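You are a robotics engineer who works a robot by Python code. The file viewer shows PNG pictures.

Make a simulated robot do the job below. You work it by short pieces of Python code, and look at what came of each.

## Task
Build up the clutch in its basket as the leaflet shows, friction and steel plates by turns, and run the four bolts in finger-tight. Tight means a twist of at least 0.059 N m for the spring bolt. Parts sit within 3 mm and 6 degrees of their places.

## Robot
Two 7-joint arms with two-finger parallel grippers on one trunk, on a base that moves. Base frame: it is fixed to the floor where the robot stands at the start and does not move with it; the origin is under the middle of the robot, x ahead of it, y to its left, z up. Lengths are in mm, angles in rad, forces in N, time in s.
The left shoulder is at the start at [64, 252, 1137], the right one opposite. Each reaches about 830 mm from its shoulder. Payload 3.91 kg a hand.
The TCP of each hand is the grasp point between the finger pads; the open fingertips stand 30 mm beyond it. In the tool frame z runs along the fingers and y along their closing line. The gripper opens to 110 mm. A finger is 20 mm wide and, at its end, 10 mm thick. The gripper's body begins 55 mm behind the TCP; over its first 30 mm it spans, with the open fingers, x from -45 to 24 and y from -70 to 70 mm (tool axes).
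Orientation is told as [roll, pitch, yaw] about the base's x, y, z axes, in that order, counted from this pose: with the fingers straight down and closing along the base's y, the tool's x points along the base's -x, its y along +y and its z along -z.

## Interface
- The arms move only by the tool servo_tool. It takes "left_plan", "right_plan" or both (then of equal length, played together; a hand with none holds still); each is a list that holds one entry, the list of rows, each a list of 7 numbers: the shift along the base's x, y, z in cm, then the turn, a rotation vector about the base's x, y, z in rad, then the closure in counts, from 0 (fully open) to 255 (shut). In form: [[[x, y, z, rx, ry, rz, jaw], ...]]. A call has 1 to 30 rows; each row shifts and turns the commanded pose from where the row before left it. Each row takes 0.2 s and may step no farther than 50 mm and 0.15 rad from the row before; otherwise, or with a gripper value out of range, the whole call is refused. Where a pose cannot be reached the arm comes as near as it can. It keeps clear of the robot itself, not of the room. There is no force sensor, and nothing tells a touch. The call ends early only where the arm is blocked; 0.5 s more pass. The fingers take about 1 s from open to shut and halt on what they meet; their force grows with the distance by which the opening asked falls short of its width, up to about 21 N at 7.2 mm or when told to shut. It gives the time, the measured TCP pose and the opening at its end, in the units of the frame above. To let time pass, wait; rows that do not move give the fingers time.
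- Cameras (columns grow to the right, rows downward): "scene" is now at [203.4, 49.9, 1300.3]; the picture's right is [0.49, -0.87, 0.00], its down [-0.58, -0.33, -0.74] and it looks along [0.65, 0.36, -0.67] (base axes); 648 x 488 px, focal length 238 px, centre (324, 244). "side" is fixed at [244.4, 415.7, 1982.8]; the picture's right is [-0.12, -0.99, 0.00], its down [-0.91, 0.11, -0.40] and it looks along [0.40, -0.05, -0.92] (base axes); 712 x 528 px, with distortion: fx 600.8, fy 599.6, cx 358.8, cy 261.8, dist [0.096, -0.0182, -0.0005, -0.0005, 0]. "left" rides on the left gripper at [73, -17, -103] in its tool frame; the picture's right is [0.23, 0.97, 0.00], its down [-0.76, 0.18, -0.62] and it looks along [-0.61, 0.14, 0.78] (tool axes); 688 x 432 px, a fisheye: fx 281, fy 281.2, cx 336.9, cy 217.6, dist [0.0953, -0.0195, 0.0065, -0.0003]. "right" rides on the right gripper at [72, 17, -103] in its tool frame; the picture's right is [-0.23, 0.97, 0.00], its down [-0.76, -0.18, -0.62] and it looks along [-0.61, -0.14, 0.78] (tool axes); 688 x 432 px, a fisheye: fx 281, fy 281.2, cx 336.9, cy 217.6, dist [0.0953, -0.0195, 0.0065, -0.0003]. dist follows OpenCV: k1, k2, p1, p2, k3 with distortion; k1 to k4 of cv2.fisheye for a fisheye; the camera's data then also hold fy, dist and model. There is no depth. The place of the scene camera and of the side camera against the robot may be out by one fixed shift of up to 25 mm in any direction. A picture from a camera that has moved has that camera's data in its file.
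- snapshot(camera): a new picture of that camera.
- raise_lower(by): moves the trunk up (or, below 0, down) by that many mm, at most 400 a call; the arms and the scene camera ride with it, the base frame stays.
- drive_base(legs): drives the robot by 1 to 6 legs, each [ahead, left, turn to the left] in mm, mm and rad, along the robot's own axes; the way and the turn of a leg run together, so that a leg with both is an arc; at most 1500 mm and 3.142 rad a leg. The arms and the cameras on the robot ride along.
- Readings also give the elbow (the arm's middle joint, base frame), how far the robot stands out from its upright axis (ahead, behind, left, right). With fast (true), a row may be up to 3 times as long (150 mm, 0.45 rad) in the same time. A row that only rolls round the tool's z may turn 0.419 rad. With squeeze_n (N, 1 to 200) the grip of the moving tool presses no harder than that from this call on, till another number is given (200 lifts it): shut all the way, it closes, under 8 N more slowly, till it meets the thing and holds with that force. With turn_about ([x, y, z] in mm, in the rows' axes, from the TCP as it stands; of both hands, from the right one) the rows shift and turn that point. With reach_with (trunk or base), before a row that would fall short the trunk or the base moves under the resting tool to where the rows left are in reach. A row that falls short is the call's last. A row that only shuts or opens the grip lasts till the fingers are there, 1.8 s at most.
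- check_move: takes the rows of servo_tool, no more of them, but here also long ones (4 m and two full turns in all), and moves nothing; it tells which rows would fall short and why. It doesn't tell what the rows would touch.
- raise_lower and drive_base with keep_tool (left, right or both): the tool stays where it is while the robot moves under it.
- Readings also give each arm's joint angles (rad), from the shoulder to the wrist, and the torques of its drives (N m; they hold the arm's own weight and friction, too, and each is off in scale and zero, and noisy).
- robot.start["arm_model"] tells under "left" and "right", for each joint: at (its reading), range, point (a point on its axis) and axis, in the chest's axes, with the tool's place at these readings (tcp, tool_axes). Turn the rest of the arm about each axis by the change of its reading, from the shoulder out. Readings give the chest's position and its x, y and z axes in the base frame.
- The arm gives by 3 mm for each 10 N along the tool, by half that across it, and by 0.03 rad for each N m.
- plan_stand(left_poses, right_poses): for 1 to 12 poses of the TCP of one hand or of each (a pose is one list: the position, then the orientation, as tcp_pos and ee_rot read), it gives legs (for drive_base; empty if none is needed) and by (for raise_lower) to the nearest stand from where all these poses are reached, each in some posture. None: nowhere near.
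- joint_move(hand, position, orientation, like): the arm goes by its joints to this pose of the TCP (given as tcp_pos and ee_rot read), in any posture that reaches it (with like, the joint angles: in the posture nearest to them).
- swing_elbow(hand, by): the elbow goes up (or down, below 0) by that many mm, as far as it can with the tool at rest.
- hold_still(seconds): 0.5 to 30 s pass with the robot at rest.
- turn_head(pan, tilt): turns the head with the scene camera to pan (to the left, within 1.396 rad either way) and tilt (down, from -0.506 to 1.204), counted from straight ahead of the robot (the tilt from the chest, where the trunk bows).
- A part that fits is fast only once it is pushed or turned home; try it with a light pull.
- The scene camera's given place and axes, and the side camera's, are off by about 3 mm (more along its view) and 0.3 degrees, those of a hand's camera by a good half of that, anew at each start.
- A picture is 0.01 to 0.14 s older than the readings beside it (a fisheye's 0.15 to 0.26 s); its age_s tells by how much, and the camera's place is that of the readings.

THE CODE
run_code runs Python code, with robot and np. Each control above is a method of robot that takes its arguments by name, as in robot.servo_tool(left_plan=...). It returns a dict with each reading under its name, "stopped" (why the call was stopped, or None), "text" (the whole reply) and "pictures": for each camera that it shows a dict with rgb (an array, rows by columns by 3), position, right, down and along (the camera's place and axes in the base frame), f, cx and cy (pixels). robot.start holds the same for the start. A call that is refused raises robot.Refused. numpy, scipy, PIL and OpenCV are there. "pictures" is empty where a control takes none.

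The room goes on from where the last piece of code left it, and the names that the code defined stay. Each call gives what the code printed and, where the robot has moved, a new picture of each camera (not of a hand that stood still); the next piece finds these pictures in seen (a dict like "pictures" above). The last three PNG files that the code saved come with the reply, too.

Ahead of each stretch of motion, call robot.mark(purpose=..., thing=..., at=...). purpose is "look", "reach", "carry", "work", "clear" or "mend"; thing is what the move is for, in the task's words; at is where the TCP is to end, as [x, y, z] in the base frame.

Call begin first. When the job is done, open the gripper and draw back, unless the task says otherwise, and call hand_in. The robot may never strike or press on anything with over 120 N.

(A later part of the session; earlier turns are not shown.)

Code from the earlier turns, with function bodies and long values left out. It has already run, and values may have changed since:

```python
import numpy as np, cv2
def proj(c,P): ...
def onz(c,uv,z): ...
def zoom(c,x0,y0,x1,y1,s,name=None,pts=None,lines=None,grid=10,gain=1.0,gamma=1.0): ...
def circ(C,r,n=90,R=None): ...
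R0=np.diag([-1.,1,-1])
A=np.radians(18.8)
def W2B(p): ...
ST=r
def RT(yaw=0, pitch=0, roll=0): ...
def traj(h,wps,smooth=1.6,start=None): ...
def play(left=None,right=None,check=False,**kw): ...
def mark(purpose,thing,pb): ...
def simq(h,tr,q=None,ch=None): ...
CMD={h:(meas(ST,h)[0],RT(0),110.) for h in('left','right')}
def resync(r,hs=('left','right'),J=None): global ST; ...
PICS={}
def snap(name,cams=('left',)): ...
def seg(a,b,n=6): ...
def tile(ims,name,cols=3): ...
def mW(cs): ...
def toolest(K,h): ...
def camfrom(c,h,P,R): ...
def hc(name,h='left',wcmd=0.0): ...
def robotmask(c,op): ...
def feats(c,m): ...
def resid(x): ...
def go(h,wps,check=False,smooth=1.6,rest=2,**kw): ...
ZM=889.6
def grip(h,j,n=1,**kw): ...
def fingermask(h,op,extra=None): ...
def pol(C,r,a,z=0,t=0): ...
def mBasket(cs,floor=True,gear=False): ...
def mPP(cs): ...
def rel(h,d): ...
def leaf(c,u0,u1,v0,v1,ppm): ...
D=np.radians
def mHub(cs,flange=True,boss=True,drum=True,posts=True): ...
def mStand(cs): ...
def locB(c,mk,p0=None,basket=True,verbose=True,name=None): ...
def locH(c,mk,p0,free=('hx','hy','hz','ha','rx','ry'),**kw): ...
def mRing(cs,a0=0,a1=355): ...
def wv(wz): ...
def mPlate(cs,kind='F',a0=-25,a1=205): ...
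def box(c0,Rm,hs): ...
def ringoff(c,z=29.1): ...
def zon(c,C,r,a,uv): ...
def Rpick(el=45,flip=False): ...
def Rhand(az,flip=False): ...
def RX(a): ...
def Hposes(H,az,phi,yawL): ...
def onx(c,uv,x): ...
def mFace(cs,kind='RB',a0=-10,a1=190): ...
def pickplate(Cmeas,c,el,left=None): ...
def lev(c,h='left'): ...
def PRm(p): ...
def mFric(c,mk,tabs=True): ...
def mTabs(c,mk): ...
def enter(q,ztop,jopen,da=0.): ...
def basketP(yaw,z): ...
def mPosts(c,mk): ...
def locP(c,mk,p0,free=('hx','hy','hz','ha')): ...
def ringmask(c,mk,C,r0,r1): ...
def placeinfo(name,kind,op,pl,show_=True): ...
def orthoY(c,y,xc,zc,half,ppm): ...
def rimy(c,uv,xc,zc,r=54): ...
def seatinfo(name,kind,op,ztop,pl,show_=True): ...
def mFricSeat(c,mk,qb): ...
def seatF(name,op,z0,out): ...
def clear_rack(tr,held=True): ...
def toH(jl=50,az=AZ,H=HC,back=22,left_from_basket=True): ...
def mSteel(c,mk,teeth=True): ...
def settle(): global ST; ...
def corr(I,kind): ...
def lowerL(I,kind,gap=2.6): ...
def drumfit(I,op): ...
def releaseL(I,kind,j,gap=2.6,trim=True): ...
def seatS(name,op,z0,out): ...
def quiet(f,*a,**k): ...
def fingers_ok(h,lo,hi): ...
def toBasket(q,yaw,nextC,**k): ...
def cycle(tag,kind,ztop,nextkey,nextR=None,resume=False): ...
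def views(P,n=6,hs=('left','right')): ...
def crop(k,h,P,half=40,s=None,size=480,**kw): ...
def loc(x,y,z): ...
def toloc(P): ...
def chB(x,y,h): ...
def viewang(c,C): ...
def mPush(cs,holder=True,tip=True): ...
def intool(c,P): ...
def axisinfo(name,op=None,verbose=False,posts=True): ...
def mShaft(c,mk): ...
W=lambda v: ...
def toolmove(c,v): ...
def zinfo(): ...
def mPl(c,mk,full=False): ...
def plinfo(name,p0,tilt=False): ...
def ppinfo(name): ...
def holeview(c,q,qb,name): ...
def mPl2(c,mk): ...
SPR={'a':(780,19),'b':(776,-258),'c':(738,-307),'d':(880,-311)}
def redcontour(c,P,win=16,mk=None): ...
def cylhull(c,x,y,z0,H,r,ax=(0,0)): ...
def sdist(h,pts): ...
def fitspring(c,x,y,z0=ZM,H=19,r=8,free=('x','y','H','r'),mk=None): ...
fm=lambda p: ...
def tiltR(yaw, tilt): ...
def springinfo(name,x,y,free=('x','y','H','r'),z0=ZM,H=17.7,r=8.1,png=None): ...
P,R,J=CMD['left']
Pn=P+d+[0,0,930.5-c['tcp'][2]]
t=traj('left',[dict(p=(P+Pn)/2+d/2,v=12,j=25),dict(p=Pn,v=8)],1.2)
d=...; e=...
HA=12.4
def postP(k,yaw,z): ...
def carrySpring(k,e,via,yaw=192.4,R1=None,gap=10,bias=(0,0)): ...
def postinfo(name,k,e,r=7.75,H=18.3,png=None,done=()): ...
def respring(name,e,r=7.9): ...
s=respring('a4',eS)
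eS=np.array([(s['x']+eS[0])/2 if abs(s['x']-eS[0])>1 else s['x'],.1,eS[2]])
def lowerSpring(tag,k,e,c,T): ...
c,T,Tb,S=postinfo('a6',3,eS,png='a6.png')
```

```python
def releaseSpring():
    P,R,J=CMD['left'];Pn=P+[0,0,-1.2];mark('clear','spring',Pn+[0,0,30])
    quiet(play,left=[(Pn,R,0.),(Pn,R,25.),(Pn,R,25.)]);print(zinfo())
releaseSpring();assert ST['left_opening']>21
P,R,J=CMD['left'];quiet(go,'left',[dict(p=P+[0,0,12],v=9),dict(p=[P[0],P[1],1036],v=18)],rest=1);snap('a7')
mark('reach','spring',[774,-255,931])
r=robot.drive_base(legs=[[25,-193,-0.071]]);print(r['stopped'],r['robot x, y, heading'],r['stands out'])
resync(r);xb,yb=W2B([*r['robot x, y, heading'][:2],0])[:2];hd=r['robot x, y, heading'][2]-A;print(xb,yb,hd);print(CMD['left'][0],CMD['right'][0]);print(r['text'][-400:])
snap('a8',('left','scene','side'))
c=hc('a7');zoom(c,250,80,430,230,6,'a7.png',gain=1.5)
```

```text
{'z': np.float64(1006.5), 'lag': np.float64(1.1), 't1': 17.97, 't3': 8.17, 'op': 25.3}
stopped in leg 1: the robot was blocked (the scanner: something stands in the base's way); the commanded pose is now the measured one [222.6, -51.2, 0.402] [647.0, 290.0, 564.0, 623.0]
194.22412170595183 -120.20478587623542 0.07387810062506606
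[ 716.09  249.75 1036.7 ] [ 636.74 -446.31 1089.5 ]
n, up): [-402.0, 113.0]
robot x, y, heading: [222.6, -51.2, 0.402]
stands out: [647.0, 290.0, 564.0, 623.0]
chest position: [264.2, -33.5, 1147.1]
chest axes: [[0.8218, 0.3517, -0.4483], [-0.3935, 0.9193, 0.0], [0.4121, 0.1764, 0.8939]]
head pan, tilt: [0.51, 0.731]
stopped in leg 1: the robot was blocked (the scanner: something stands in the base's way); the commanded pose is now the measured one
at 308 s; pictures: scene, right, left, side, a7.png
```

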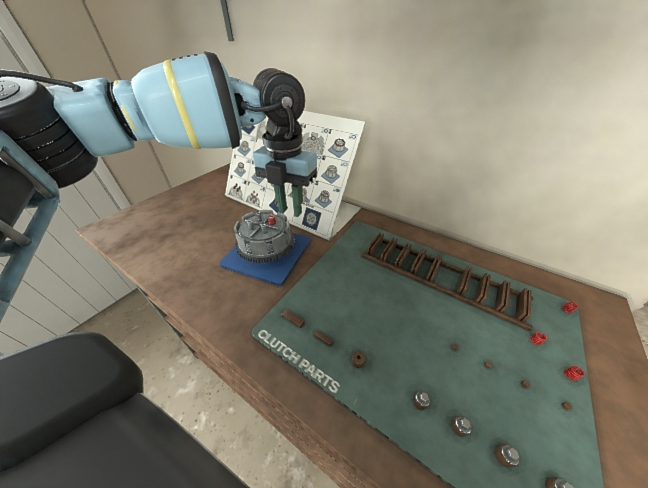

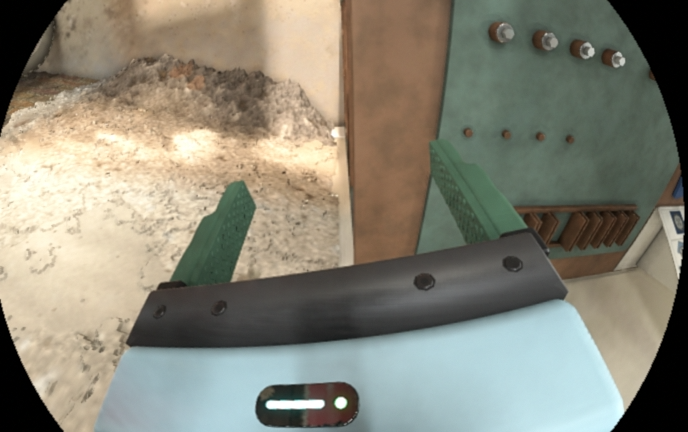

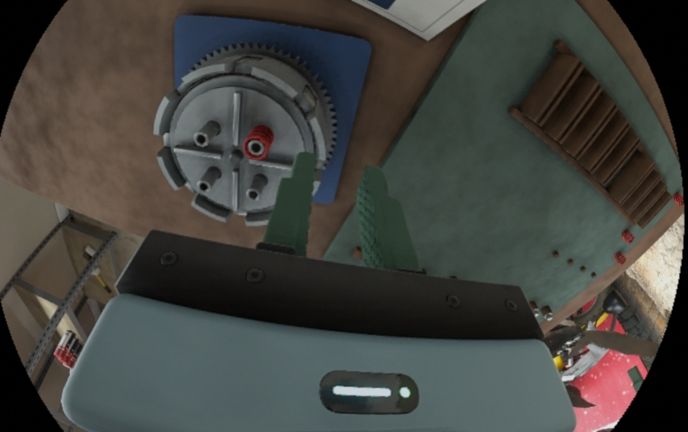

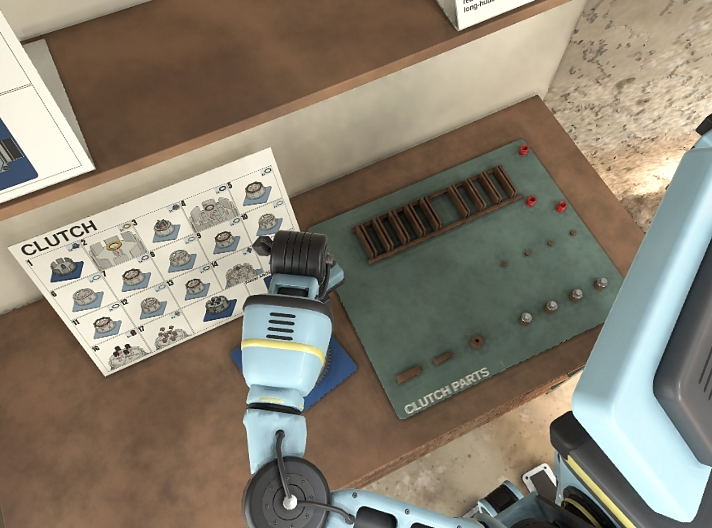

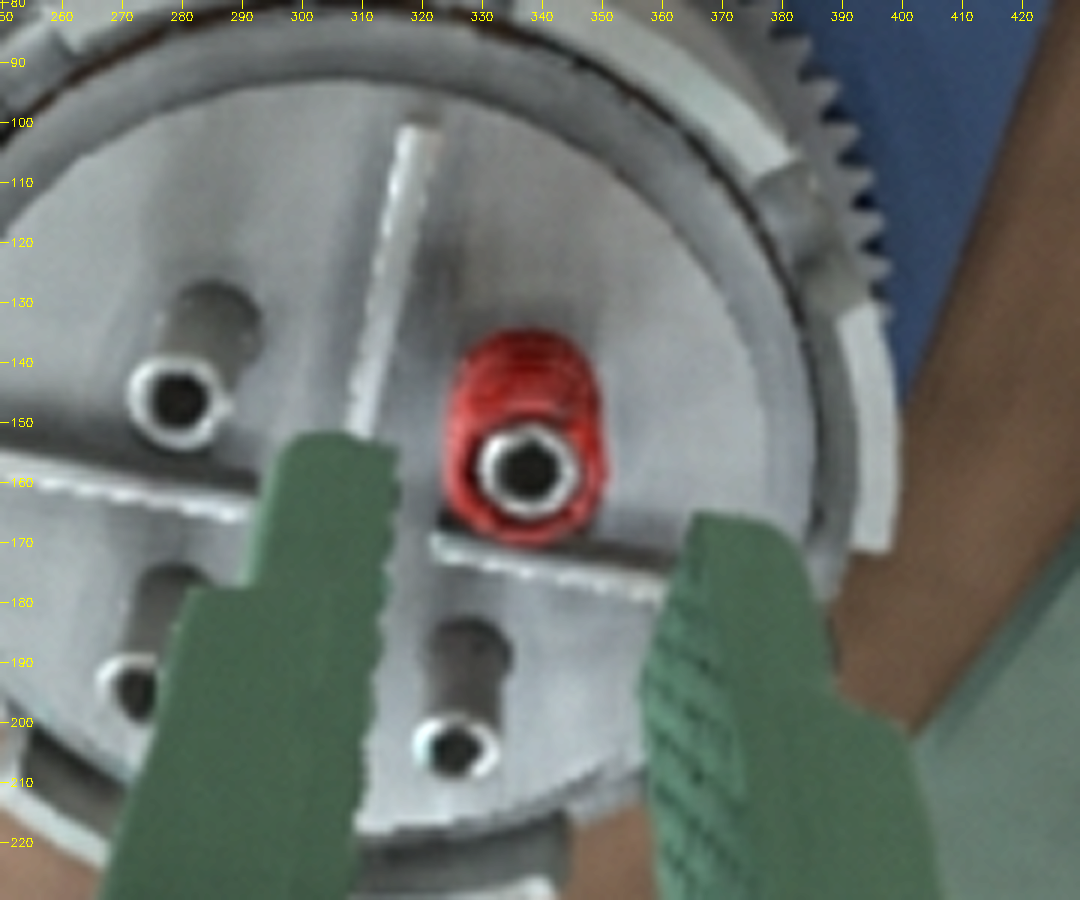

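```python
print(r['text'][:300])
K=PICS['p0'];cs=K['scene']
for uv in[(424,442),(430,441),(163,384),(170,383)]:print('floor',uv,onz(cs,np.array([uv],float),0))
for uv in[(520,366),(548,370)]:print('under top',uv,onz(cs,np.array([uv],float),855))
print('bench corner',onz(cs,np.array([[588,367.]]),885))
ims=[zoom(cs,380,330,620,470,5,gain=1.3)]
cn=PICS['a8']['side'];ims.append(zoom(cn,450,330,712,528,4,gain=1.2))
tile(ims,'legs.png',cols=1)
for h in('left','right'):
    cc=K[h];print(h,cc['position'])
tile([zoom(K['left'],100,30,300,180,6,gain=1.3),zoom(K['right'],200,0,420,190,5,gain=1.3)],'legs2.png',cols=1)
```

```text
clock: 308.0
left_tcp_pos: [597.4, 467.2, 1036.7]
left_ee_rot: [0.002, -0.001, -2.614]
left_opening: 25.3
left_joint angles: [2.396, 0.878, -1.838, 1.548, -1.34, 1.592, 0.763]
left_joint torques: [18.47, -3.65, 8.29, -1.52, 0.05, 0.06, -0.01]
left_elbow: [294.5, 509.8, 1211.7]
right_tcp_pos: [746.6,
floor (424, 442) [ 472.54 -401.15    0.  ]
floor (430, 441) [ 480.58 -426.67    0.  ]
floor (163, 384) [471.38 837.97   0.  ]
floor (170, 383) [481.64 806.91   0.  ]
under top (520, 366) [ 439.29 -330.91  855.  ]
under top (548, 370) [ 440.85 -376.55  855.  ]
bench corner [ 442.35 -419.95  885.  ]
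left [ 318.18  190.84 1333.4 ]
right [ 337.12 -122.16 1311.5 ]
at 308 s; pictures: legs.png, legs2.png
```

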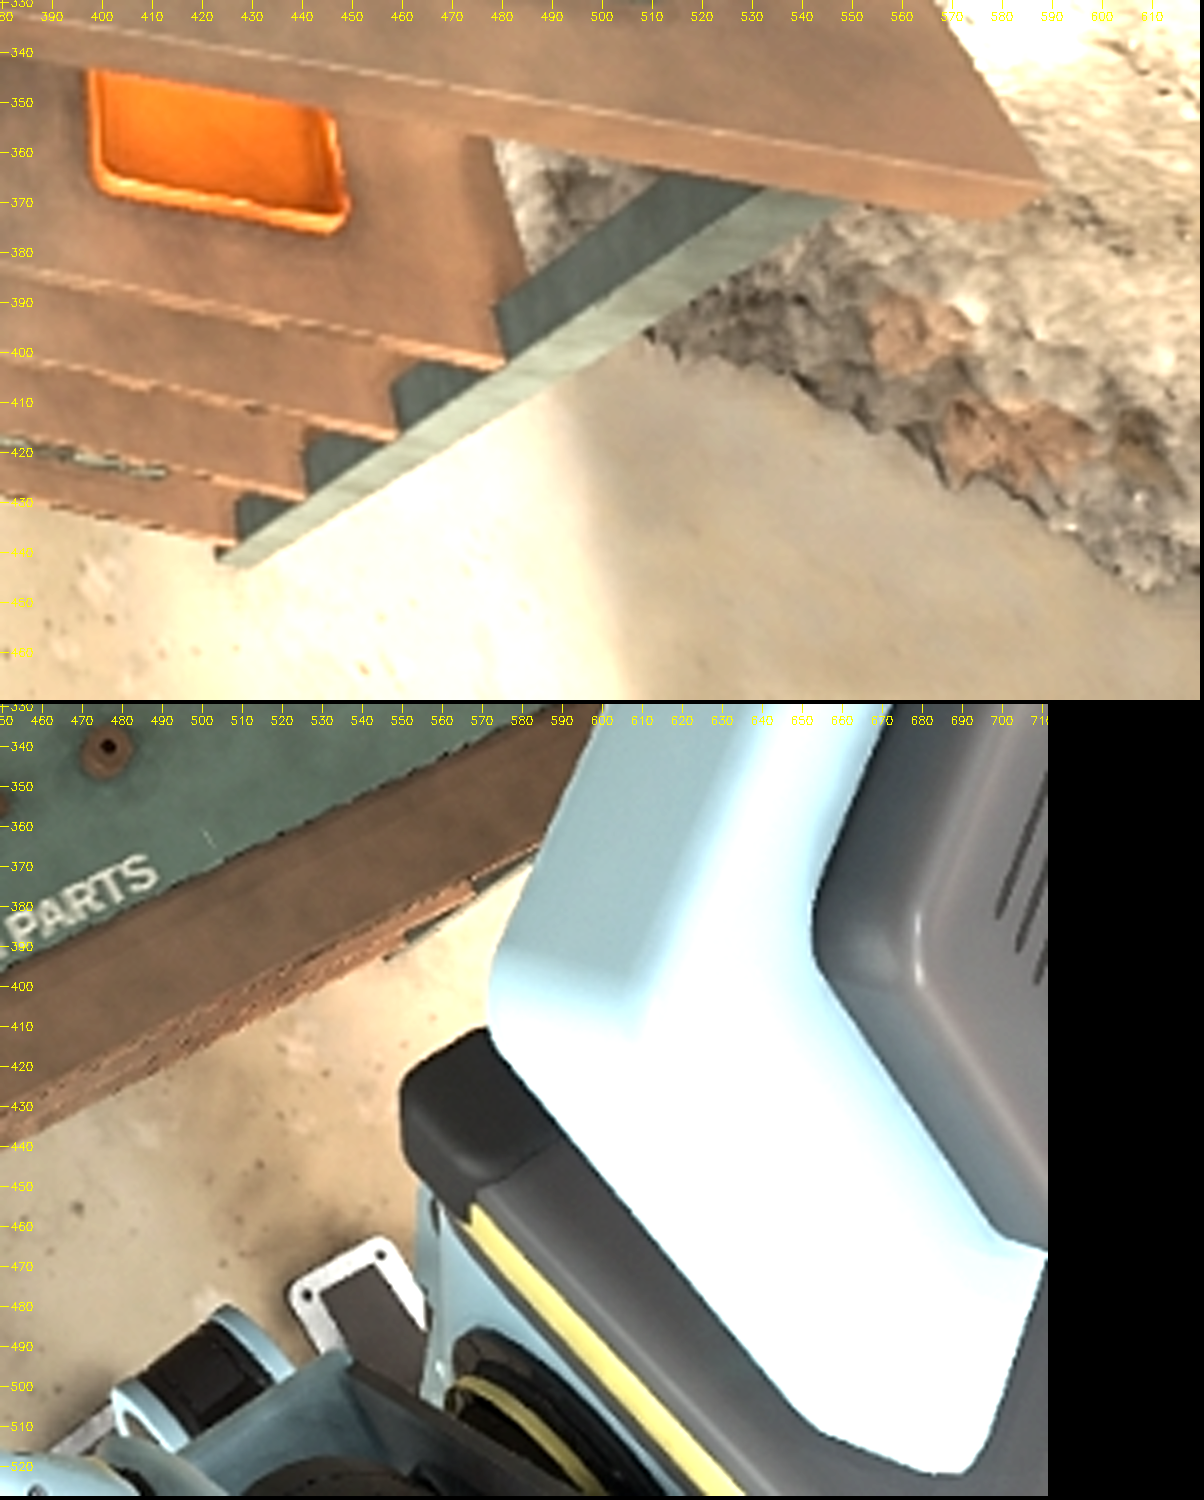

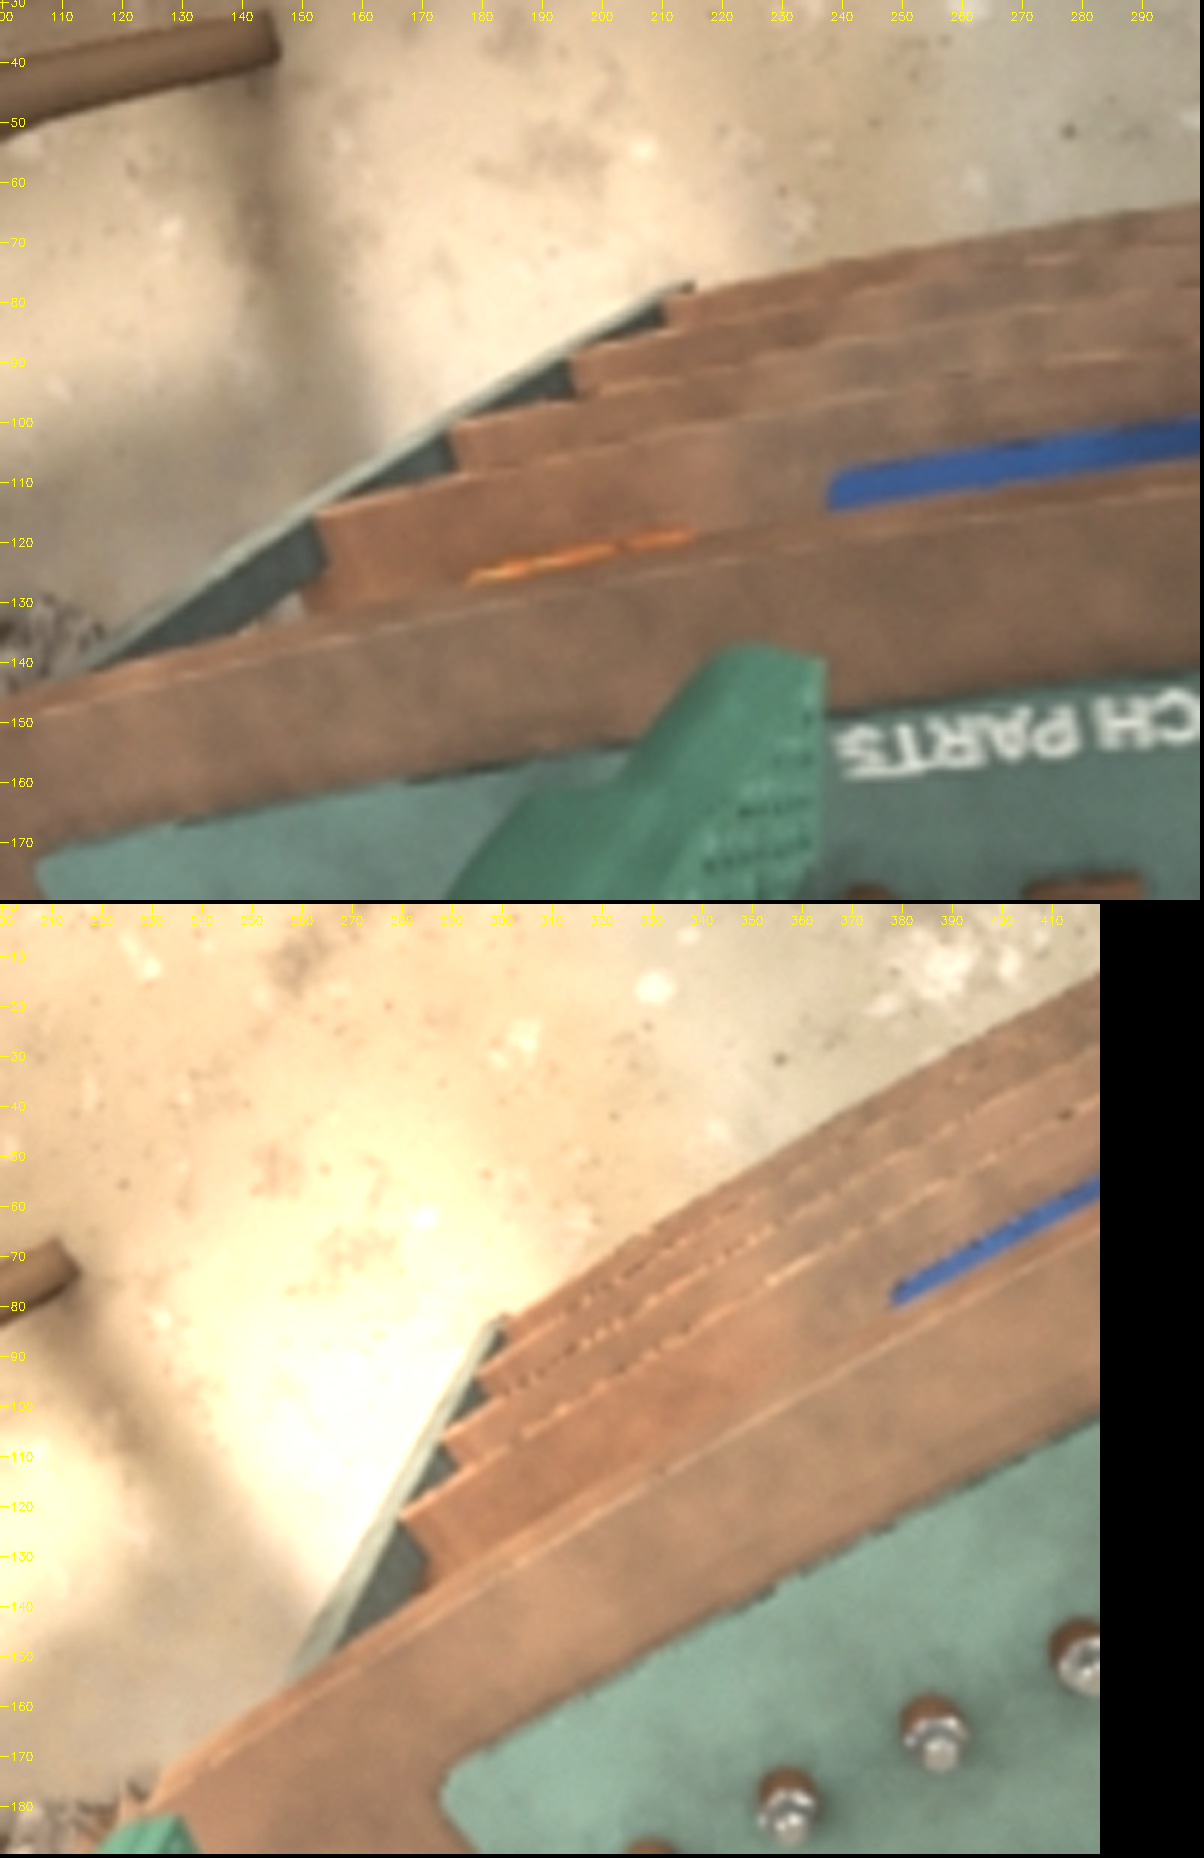

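```python
r=robot.drive_base(legs=[[-15,-165,-0.104]]);print(r['stopped'],r['robot x, y, heading'],r['stands out'])
resync(r);xb,yb=W2B([*r['robot x, y, heading'][:2],0])[:2];hd=r['robot x, y, heading'][2]-A;print(xb,yb,hd);print(CMD['left'][0],CMD['right'][0])
snap('a9',('left','scene','side'))
```

```text
None [265.6, -209.7, 0.299] [647.0, 290.0, 564.0, 622.0]
183.85092719689078 -284.10611849948526 -0.02912189937493398
[ 740.65   28.96 1036.4 ] [ 591.45 -656.   1091.2 ]
at 310 s; pictures: scene, right, left, side
```

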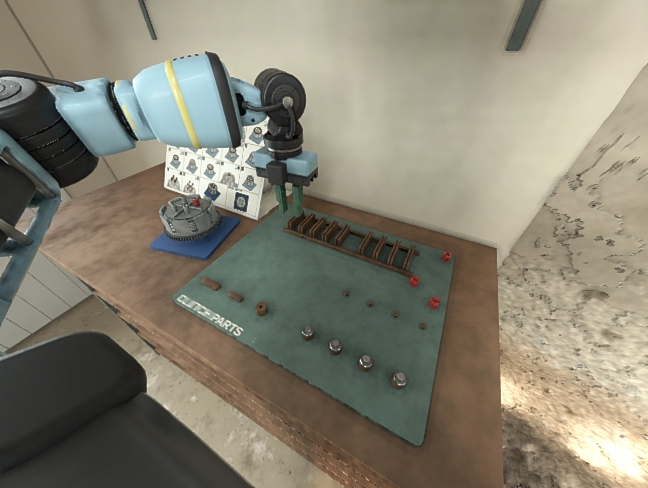

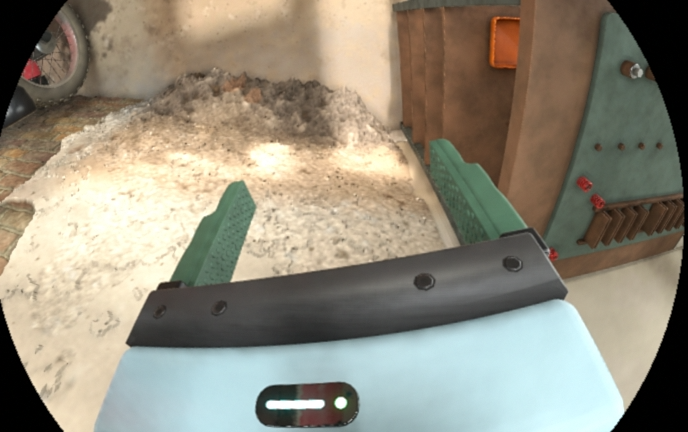

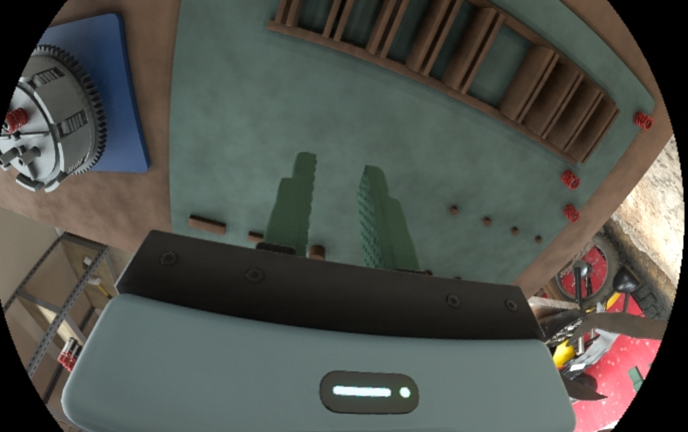

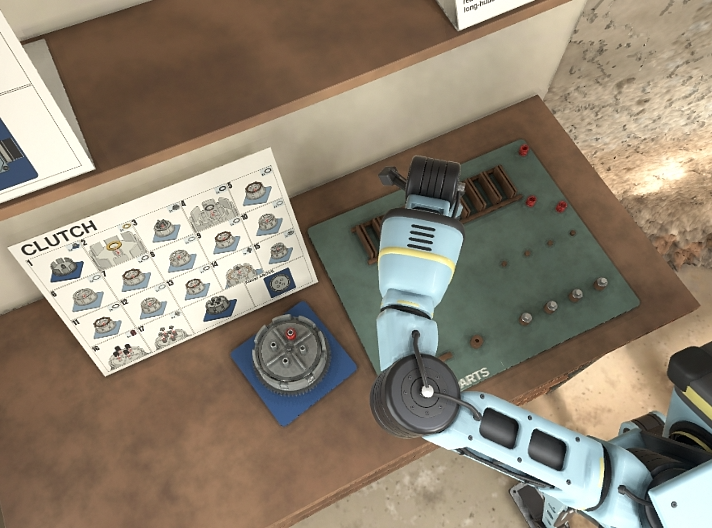

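```python
P,R,J=CMD['left']
w=[dict(p=[771,-235,1000],R=RT(D(186)),j=30,v=42),dict(p=[774.5,-255.5,962],v=18)]
t=traj('left',w);o=simq('left',t);print(len(t),o[:,7].max(),o[:,1].min());assert o[:,7].max()<1
mark('reach','spring',[774,-255,931])
play(left=t+[t[-1]]*2);settle();snap('b1')
c,s,e=springinfo('b1',774,-255,png='sb1.png')
for k in'cd':
    try:print(k,fm(fitspring(c,*SPR[k])))
    except Exception as ex:print(k,ex)
```

```text
11 0.00032034069061475854 0.172747629077847
left tcp [ 776.27 -257.08  961.8 ] err [ 1.77 -1.58 -0.2 ] roterr [-0.  2. -2.] open 30.5 
   q [ 2.19  0.17 -1.8   1.17 -1.35  1.45  1.1 ] tau [22.99  0.08  7.35 -1.25  0.06  0.11 -0.05] elbow [ 582.  -16. 1183.]
["left joints allow a turn about the tool's z of: [4.014, -1.92]"]
x=773.59 y=-255.51 z0=889.60 H=18.50 r=7.69 res=0.15 base in tool [  2.14  -0.98 -72.77] tcp [ 775.97 -256.23  962.37]
c 'NoneType' object is not subscriptable
d x=885.03 y=-307.51 z0=889.60 H=17.30 r=8.07 res=0.11
at 314 s; pictures: scene, left, side, sb1.png
```

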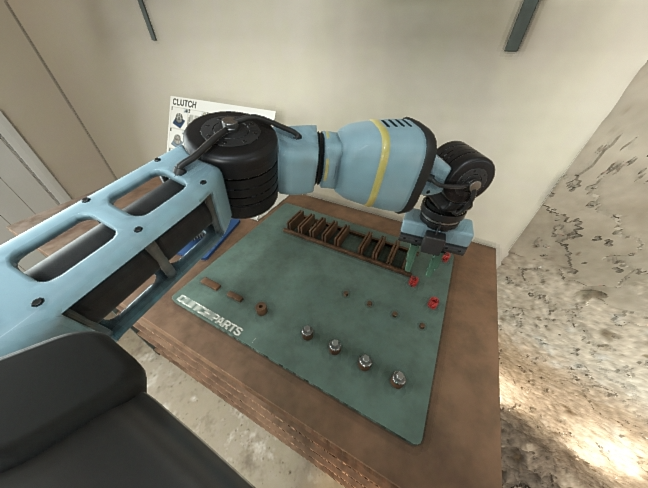

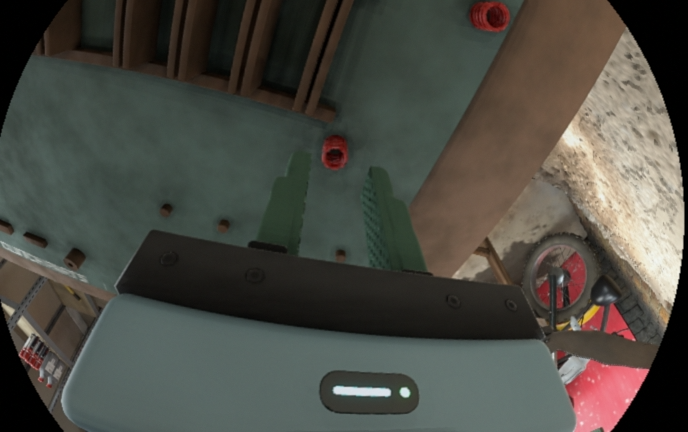

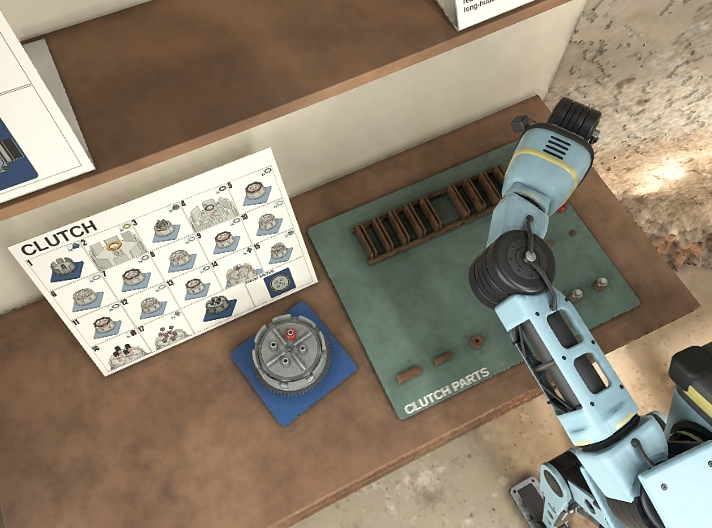

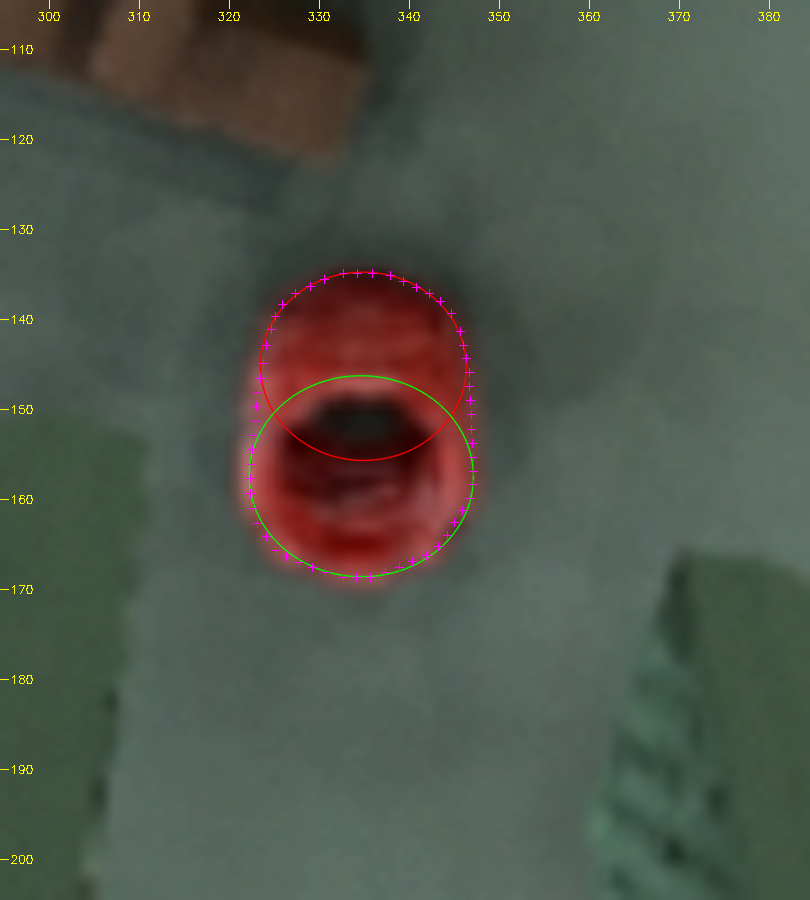

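```python
def pickSpring(tag,c,s,e,zt=931.):
    P,R,J=CMD['left'];d=toolmove(c,(e[0]+.3,e[1]));Pn=P+d+[0,0,zt-c['tcp'][2]]
    t=traj('left',[dict(p=(P+Pn)/2+d/2,v=12,j=25),dict(p=Pn,v=8)],1.2)
    quiet(play,left=t+[t[-1]]*3);print(zinfo());snap(tag+'2')
    c,s,e=springinfo(tag+'2',s['x'],s['y'])
    assert abs(e[1])<2.2 and abs(e[0])<3
    if abs(e[1])>.5:d=toolmove(c,(0,e[1]));quiet(play,left=[(Pn+d,R,25.),(Pn+d,R,25.),(Pn+d,R,0.)])
    else:quiet(play,left=[(Pn,R,0.)])
    settle();print(zinfo());fingers_ok('left',14.5,16.2);snap(tag+'3')
    c,s,e=springinfo(tag+'3',s['x'],s['y'],free=('x','y','H'),r=s['r'])
    return np.array([e[0]+.4,.1,e[2]])
eS=pickSpring('b',c,s,e);print(eS)
carrySpring(0,eS,[dict(p=[745,-150,1035],R=RT(D(188)),v=44),dict(p=[708,200,1060],R=RT(D(192.4)),v=46)],bias=(0,0))
snap('b4');s=respring('b4',eS);c,T,Tb,S=postinfo('b4',0,eS,png='sb4.png')
```

```text
{'z': np.float64(930.6), 'lag': np.float64(-0.0), 't1': 22.68, 't3': 7.32, 'op': 25.5}
x=772.42 y=-256.30 z0=889.60 H=17.38 r=7.98 res=0.22 base in tool [ -0.55   1.03 -41.22] tcp [ 771.8  -255.32  930.82]
{'z': np.float64(930.4), 'lag': np.float64(-0.2), 't1': 22.85, 't3': 7.38, 'op': 15.4}
x=772.89 y=-256.84 z0=889.60 H=16.88 r=7.98 res=0.10 base in tool [ -0.33   0.27 -40.65] tcp [ 772.56 -256.56  930.25]
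[  0.07   0.1  -40.65]
21 ik err 0.0 q2 0.18 1.22
{'z': np.float64(1033.9), 'lag': np.float64(0.3), 't1': 14.79, 't3': 7.4, 'op': 15.4}
spring in hand x=0.05 y=-0.09 z0=-40.65 H=15.65 r=7.90 res=0.22
n 126 med|r| 0.15 x=681.66(0.04) y=310.74(0.04) zt=967.65(0.10) sa=12.77(0.05)
n 32 med|r| 0.13 hx=681.37(0.06) hy=310.47(0.06)
post-spring [-0.09  0.75 -8.71] by basket [ 0.19  1.02 -8.71] in tool [ -0.01  -0.65 -49.35] [ -0.35  -0.85 -49.35]
at 322 s; pictures: scene, left, side, sb4.png
```

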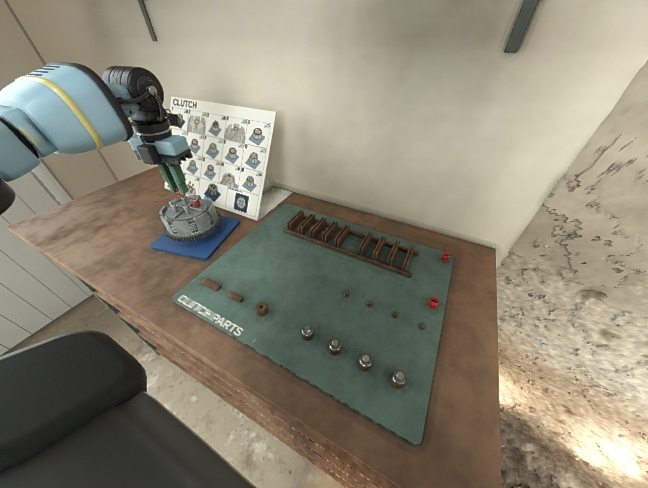

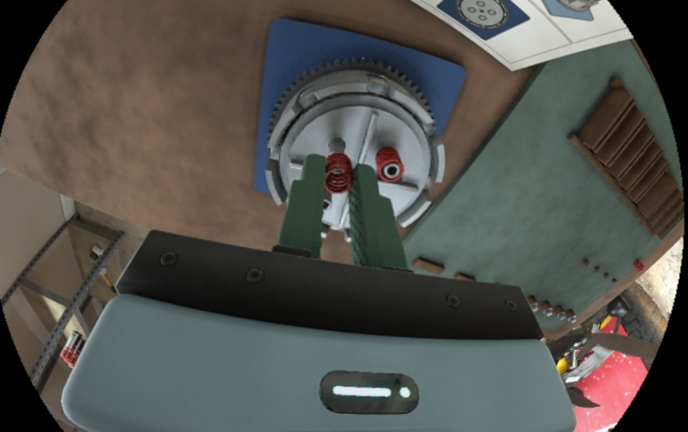

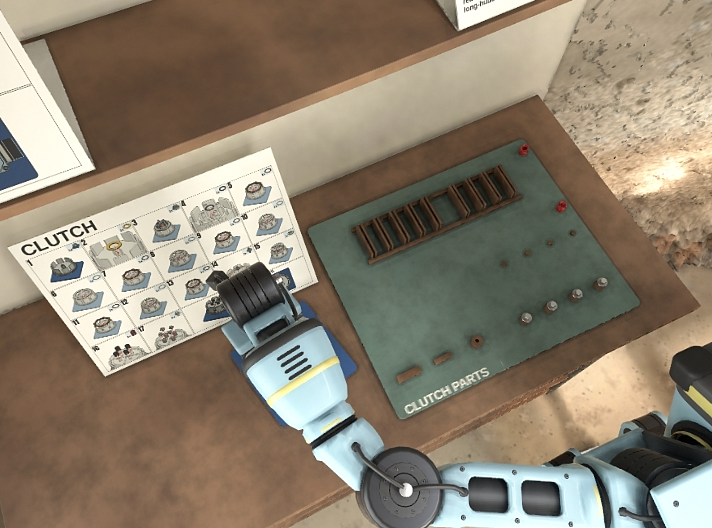

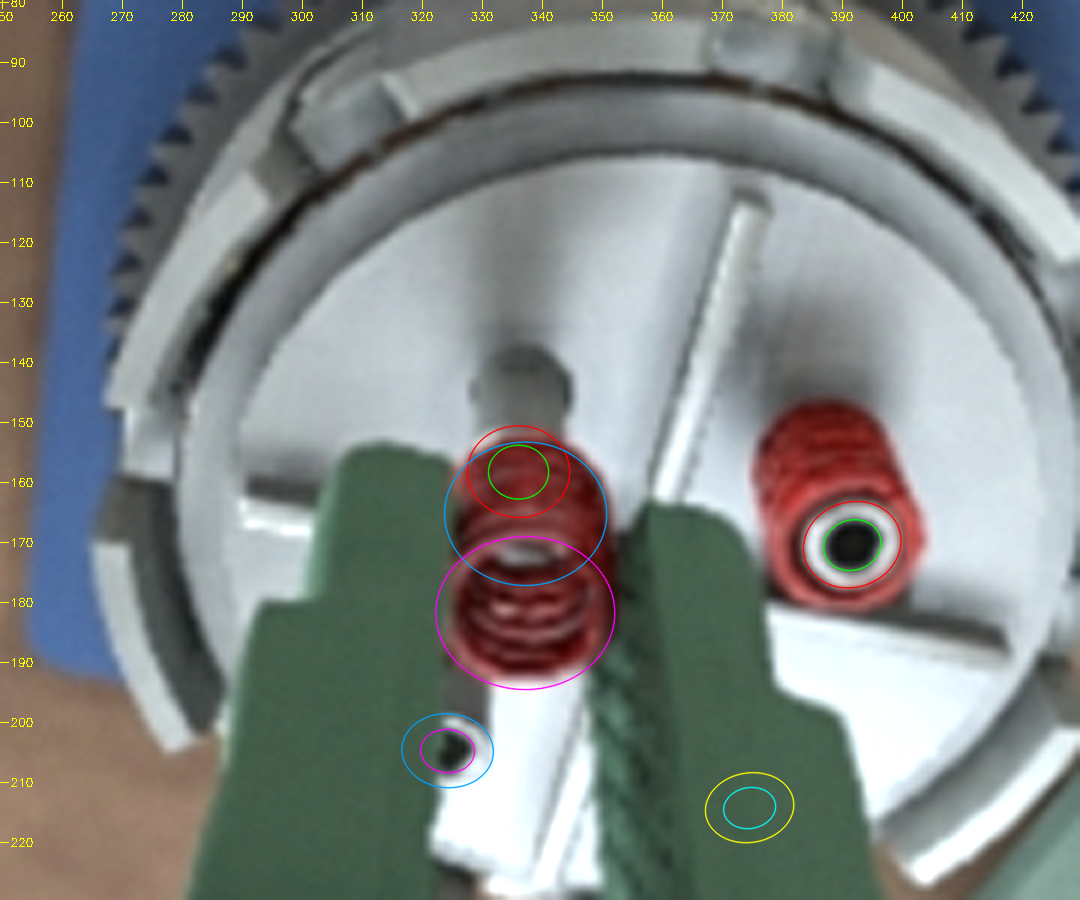

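```python
def respring(name,e,op=15.3):
    c=hc(name);cl=lev(c);mk=fingermask('left',op+2)
    s=fitspring(cl,e[0],e[1],e[2],17.3,7.75,('x','y'),mk);print('spring in hand',fm(s));return s
for n,z in(('a3',-41.7),('a4',-41.7),('a6',-41.7),('b3',-40.65),('b4',-40.65)):respring(n,(0,0,z))
s=respring('b4',eS);eS=np.array([s['x']+.1,.1,eS[2]]);print(eS)
lowerSpring('b5',0,eS,c,T);settle();snap('b6');c,T,Tb,S=postinfo('b6',0,eS,png='sb6.png')
```

```text
spring in hand x=-0.41 y=0.41 z0=-41.70 H=17.30 r=7.75 res=0.34
spring in hand x=-0.18 y=0.26 z0=-41.70 H=17.30 r=7.75 res=0.16
spring in hand x=-0.32 y=0.44 z0=-41.70 H=17.30 r=7.75 res=0.12
spring in hand x=-0.50 y=0.35 z0=-40.65 H=17.30 r=7.75 res=0.14
spring in hand x=-0.47 y=-0.26 z0=-40.65 H=17.30 r=7.75 res=0.47
spring in hand x=-0.47 y=-0.26 z0=-40.65 H=17.30 r=7.75 res=0.47
[ -0.37   0.1  -40.65]
{'z': np.float64(1026.9), 'lag': np.float64(-0.5), 't1': 14.46, 't3': 6.9, 'op': 15.4}
n 125 med|r| 0.14 x=682.24(0.04) y=311.65(0.04) zt=967.61(0.09) sa=12.74(0.05)
n 33 med|r| 0.20 hx=682.02(0.06) hy=311.40(0.06)
post-spring [-0.14 -0.04 -2.75] by basket [ 0.08  0.2  -2.75] in tool [ -0.23   0.11 -43.39] [ -0.5   -0.08 -43.39]
{'z': np.float64(1020.8), 'lag': np.float64(0.1), 't1': 14.17, 't3': 7.3, 'op': 15.4}
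{'z': np.float64(1007.7), 'lag': np.float64(1.0), 't1': 14.49, 't3': 7.16, 'op': 15.4}
n 123 med|r| 0.17 x=680.56(0.03) y=310.98(0.03) zt=967.54(0.07) sa=12.79(0.05)
n 19 med|r| 0.18 hx=680.42(0.08) hy=310.73(0.07)
post-spring [-0.3  -0.08 17.54] by basket [-0.16  0.16 17.54] in tool [ -0.02   0.1  -23.11] [ -0.2   -0.11 -23.11]
at 327 s; pictures: scene, left, side, sb6.png
```

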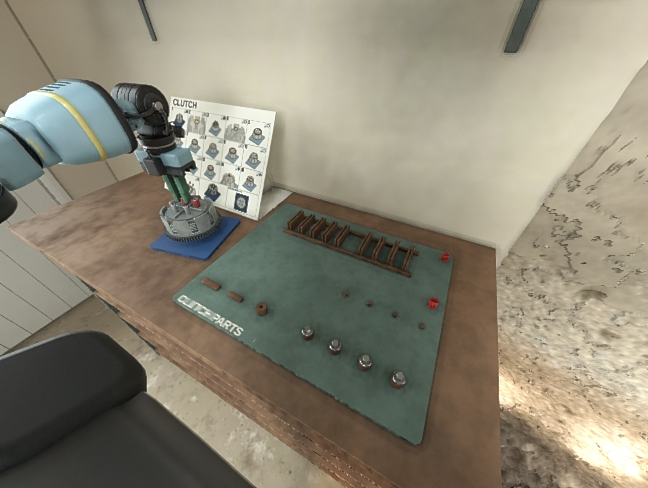

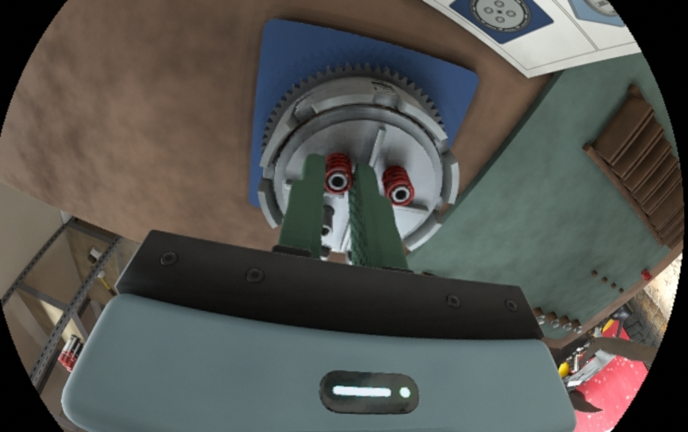

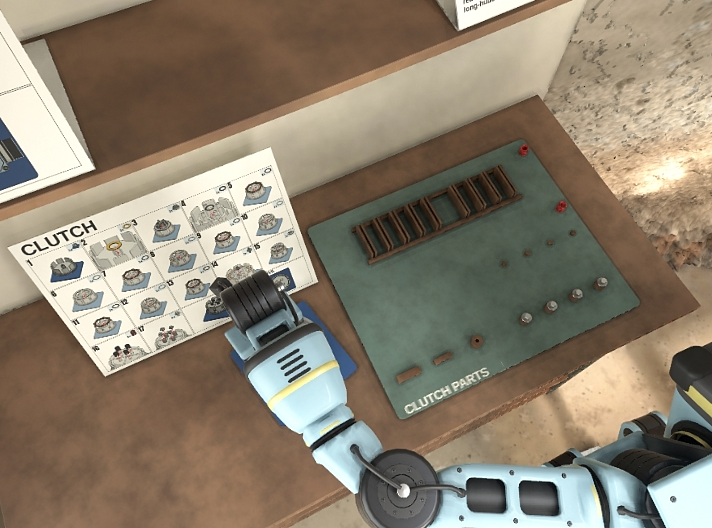

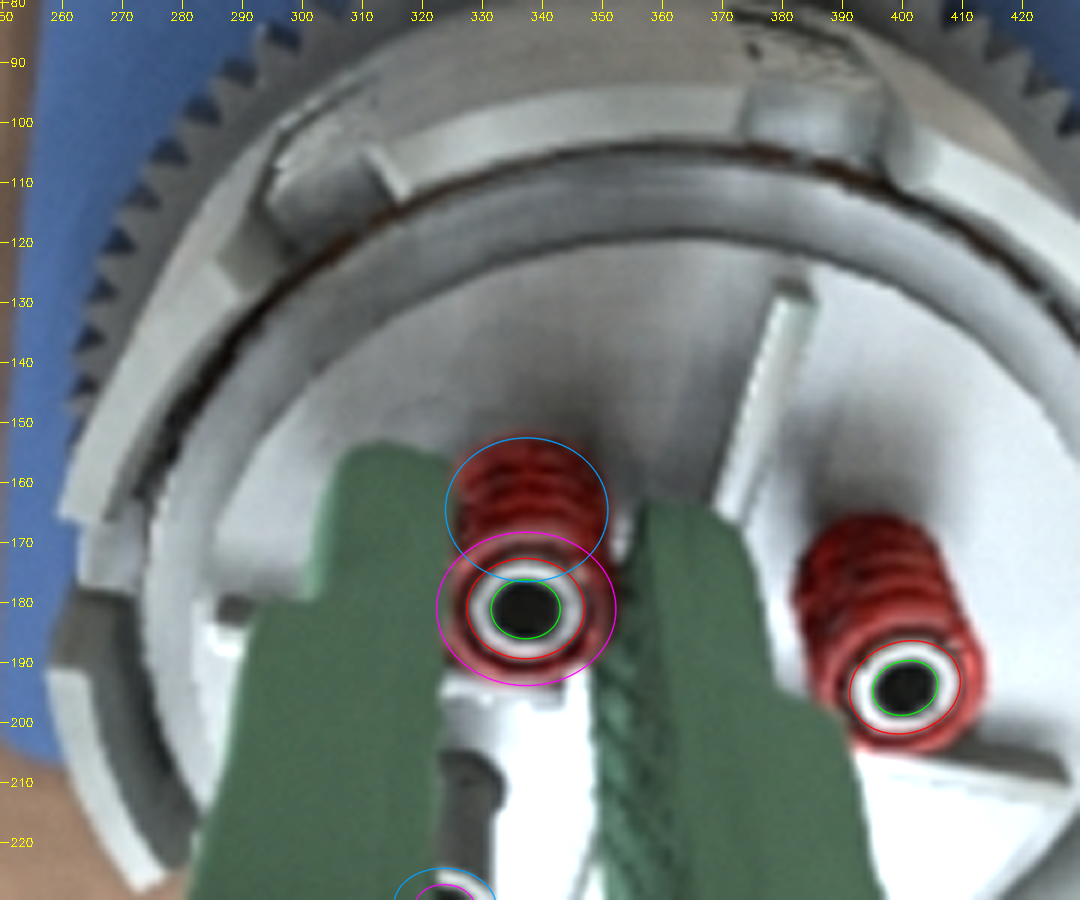

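```python
Rd=tiltR(156.5,25);fd=np.array([np.cos(D(-23.5)),np.sin(D(-23.5)),0]);Sd=np.array([884.,-307.8,ZM])
Gd=Sd+2*fd+[0,0,12]-30*Rd[:,2];print(Gd,Rd[:,2])
P,R,J=CMD['left'];P=P+[0,0,-1.2]
w=[dict(p=P+[0,0,12],v=9),dict(p=[P[0],P[1]-2,1036],v=20),dict(p=[735,120,1050],R=tiltR(180,6),j=30,v=44),dict(p=Gd-110*Rd[:,2]+[0,45,0],R=tiltR(158,23),v=46),dict(p=Gd-60*Rd[:,2],R=Rd,v=26),dict(p=Gd-32*Rd[:,2],v=14)]
t=traj('left',w,start=(P,R,25.));o=simq('left',t+[(Gd,Rd,30)]);print(len(t),o[:,7].max());print(o[-4:].round(2));assert o[:,7].max()<1
releaseSpring();assert ST['left_opening']>21
mark('reach','spring',Gd)
play(left=t+[t[-1]]*2);settle();snap('d1')
c,s,e=springinfo('d1',884,-307.8,free=('x','y','r'),H=17.5,png='sd1.png')
```

```text
[ 874.21 -303.54  928.79] [ 0.39 -0.17 -0.91]
22 0.0002757327317602713
[[   2.1     0.15   -1.68    1.11   -1.72    1.15    0.63    0.      0.    586.89  -24.46 1158.67]
 [   2.08    0.13   -1.68    1.08   -1.73    1.14    0.62    0.      0.    587.35  -30.21 1151.98]
 [   2.07    0.13   -1.68    1.06   -1.73    1.13    0.61    0.      0.    587.47  -32.52 1149.26]
 [   2.02    0.07   -1.69    0.95   -1.74    1.09    0.56    0.      0.    587.16  -50.67 1131.05]]
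{'z': np.float64(1006.4), 'lag': np.float64(0.9), 't1': 14.62, 't3': 7.27, 'op': 25.1}
left tcp [ 862.64 -300.01  956.8 ] err [ 0.84 -1.86 -0.99] roterr [ 3.  3. -2.] open 29.5 
   q [ 2.11  0.11 -1.76  1.04 -1.65  1.09  0.6 ] tau [23.62 -0.37  7.15 -1.13 -0.21 -0.36 -0.01] elbow [ 587.  -41. 1162.]
["left joints allow a turn about the tool's z of: [3.491, -2.443]"]
x=885.69 y=-307.31 z0=889.60 H=17.50 r=8.00 res=0.13 base in tool [  6.47  -1.78 -71.43] tcp [ 862.89 -299.28  957.15]
at 333 s; pictures: scene, left, side, sd1.png
```

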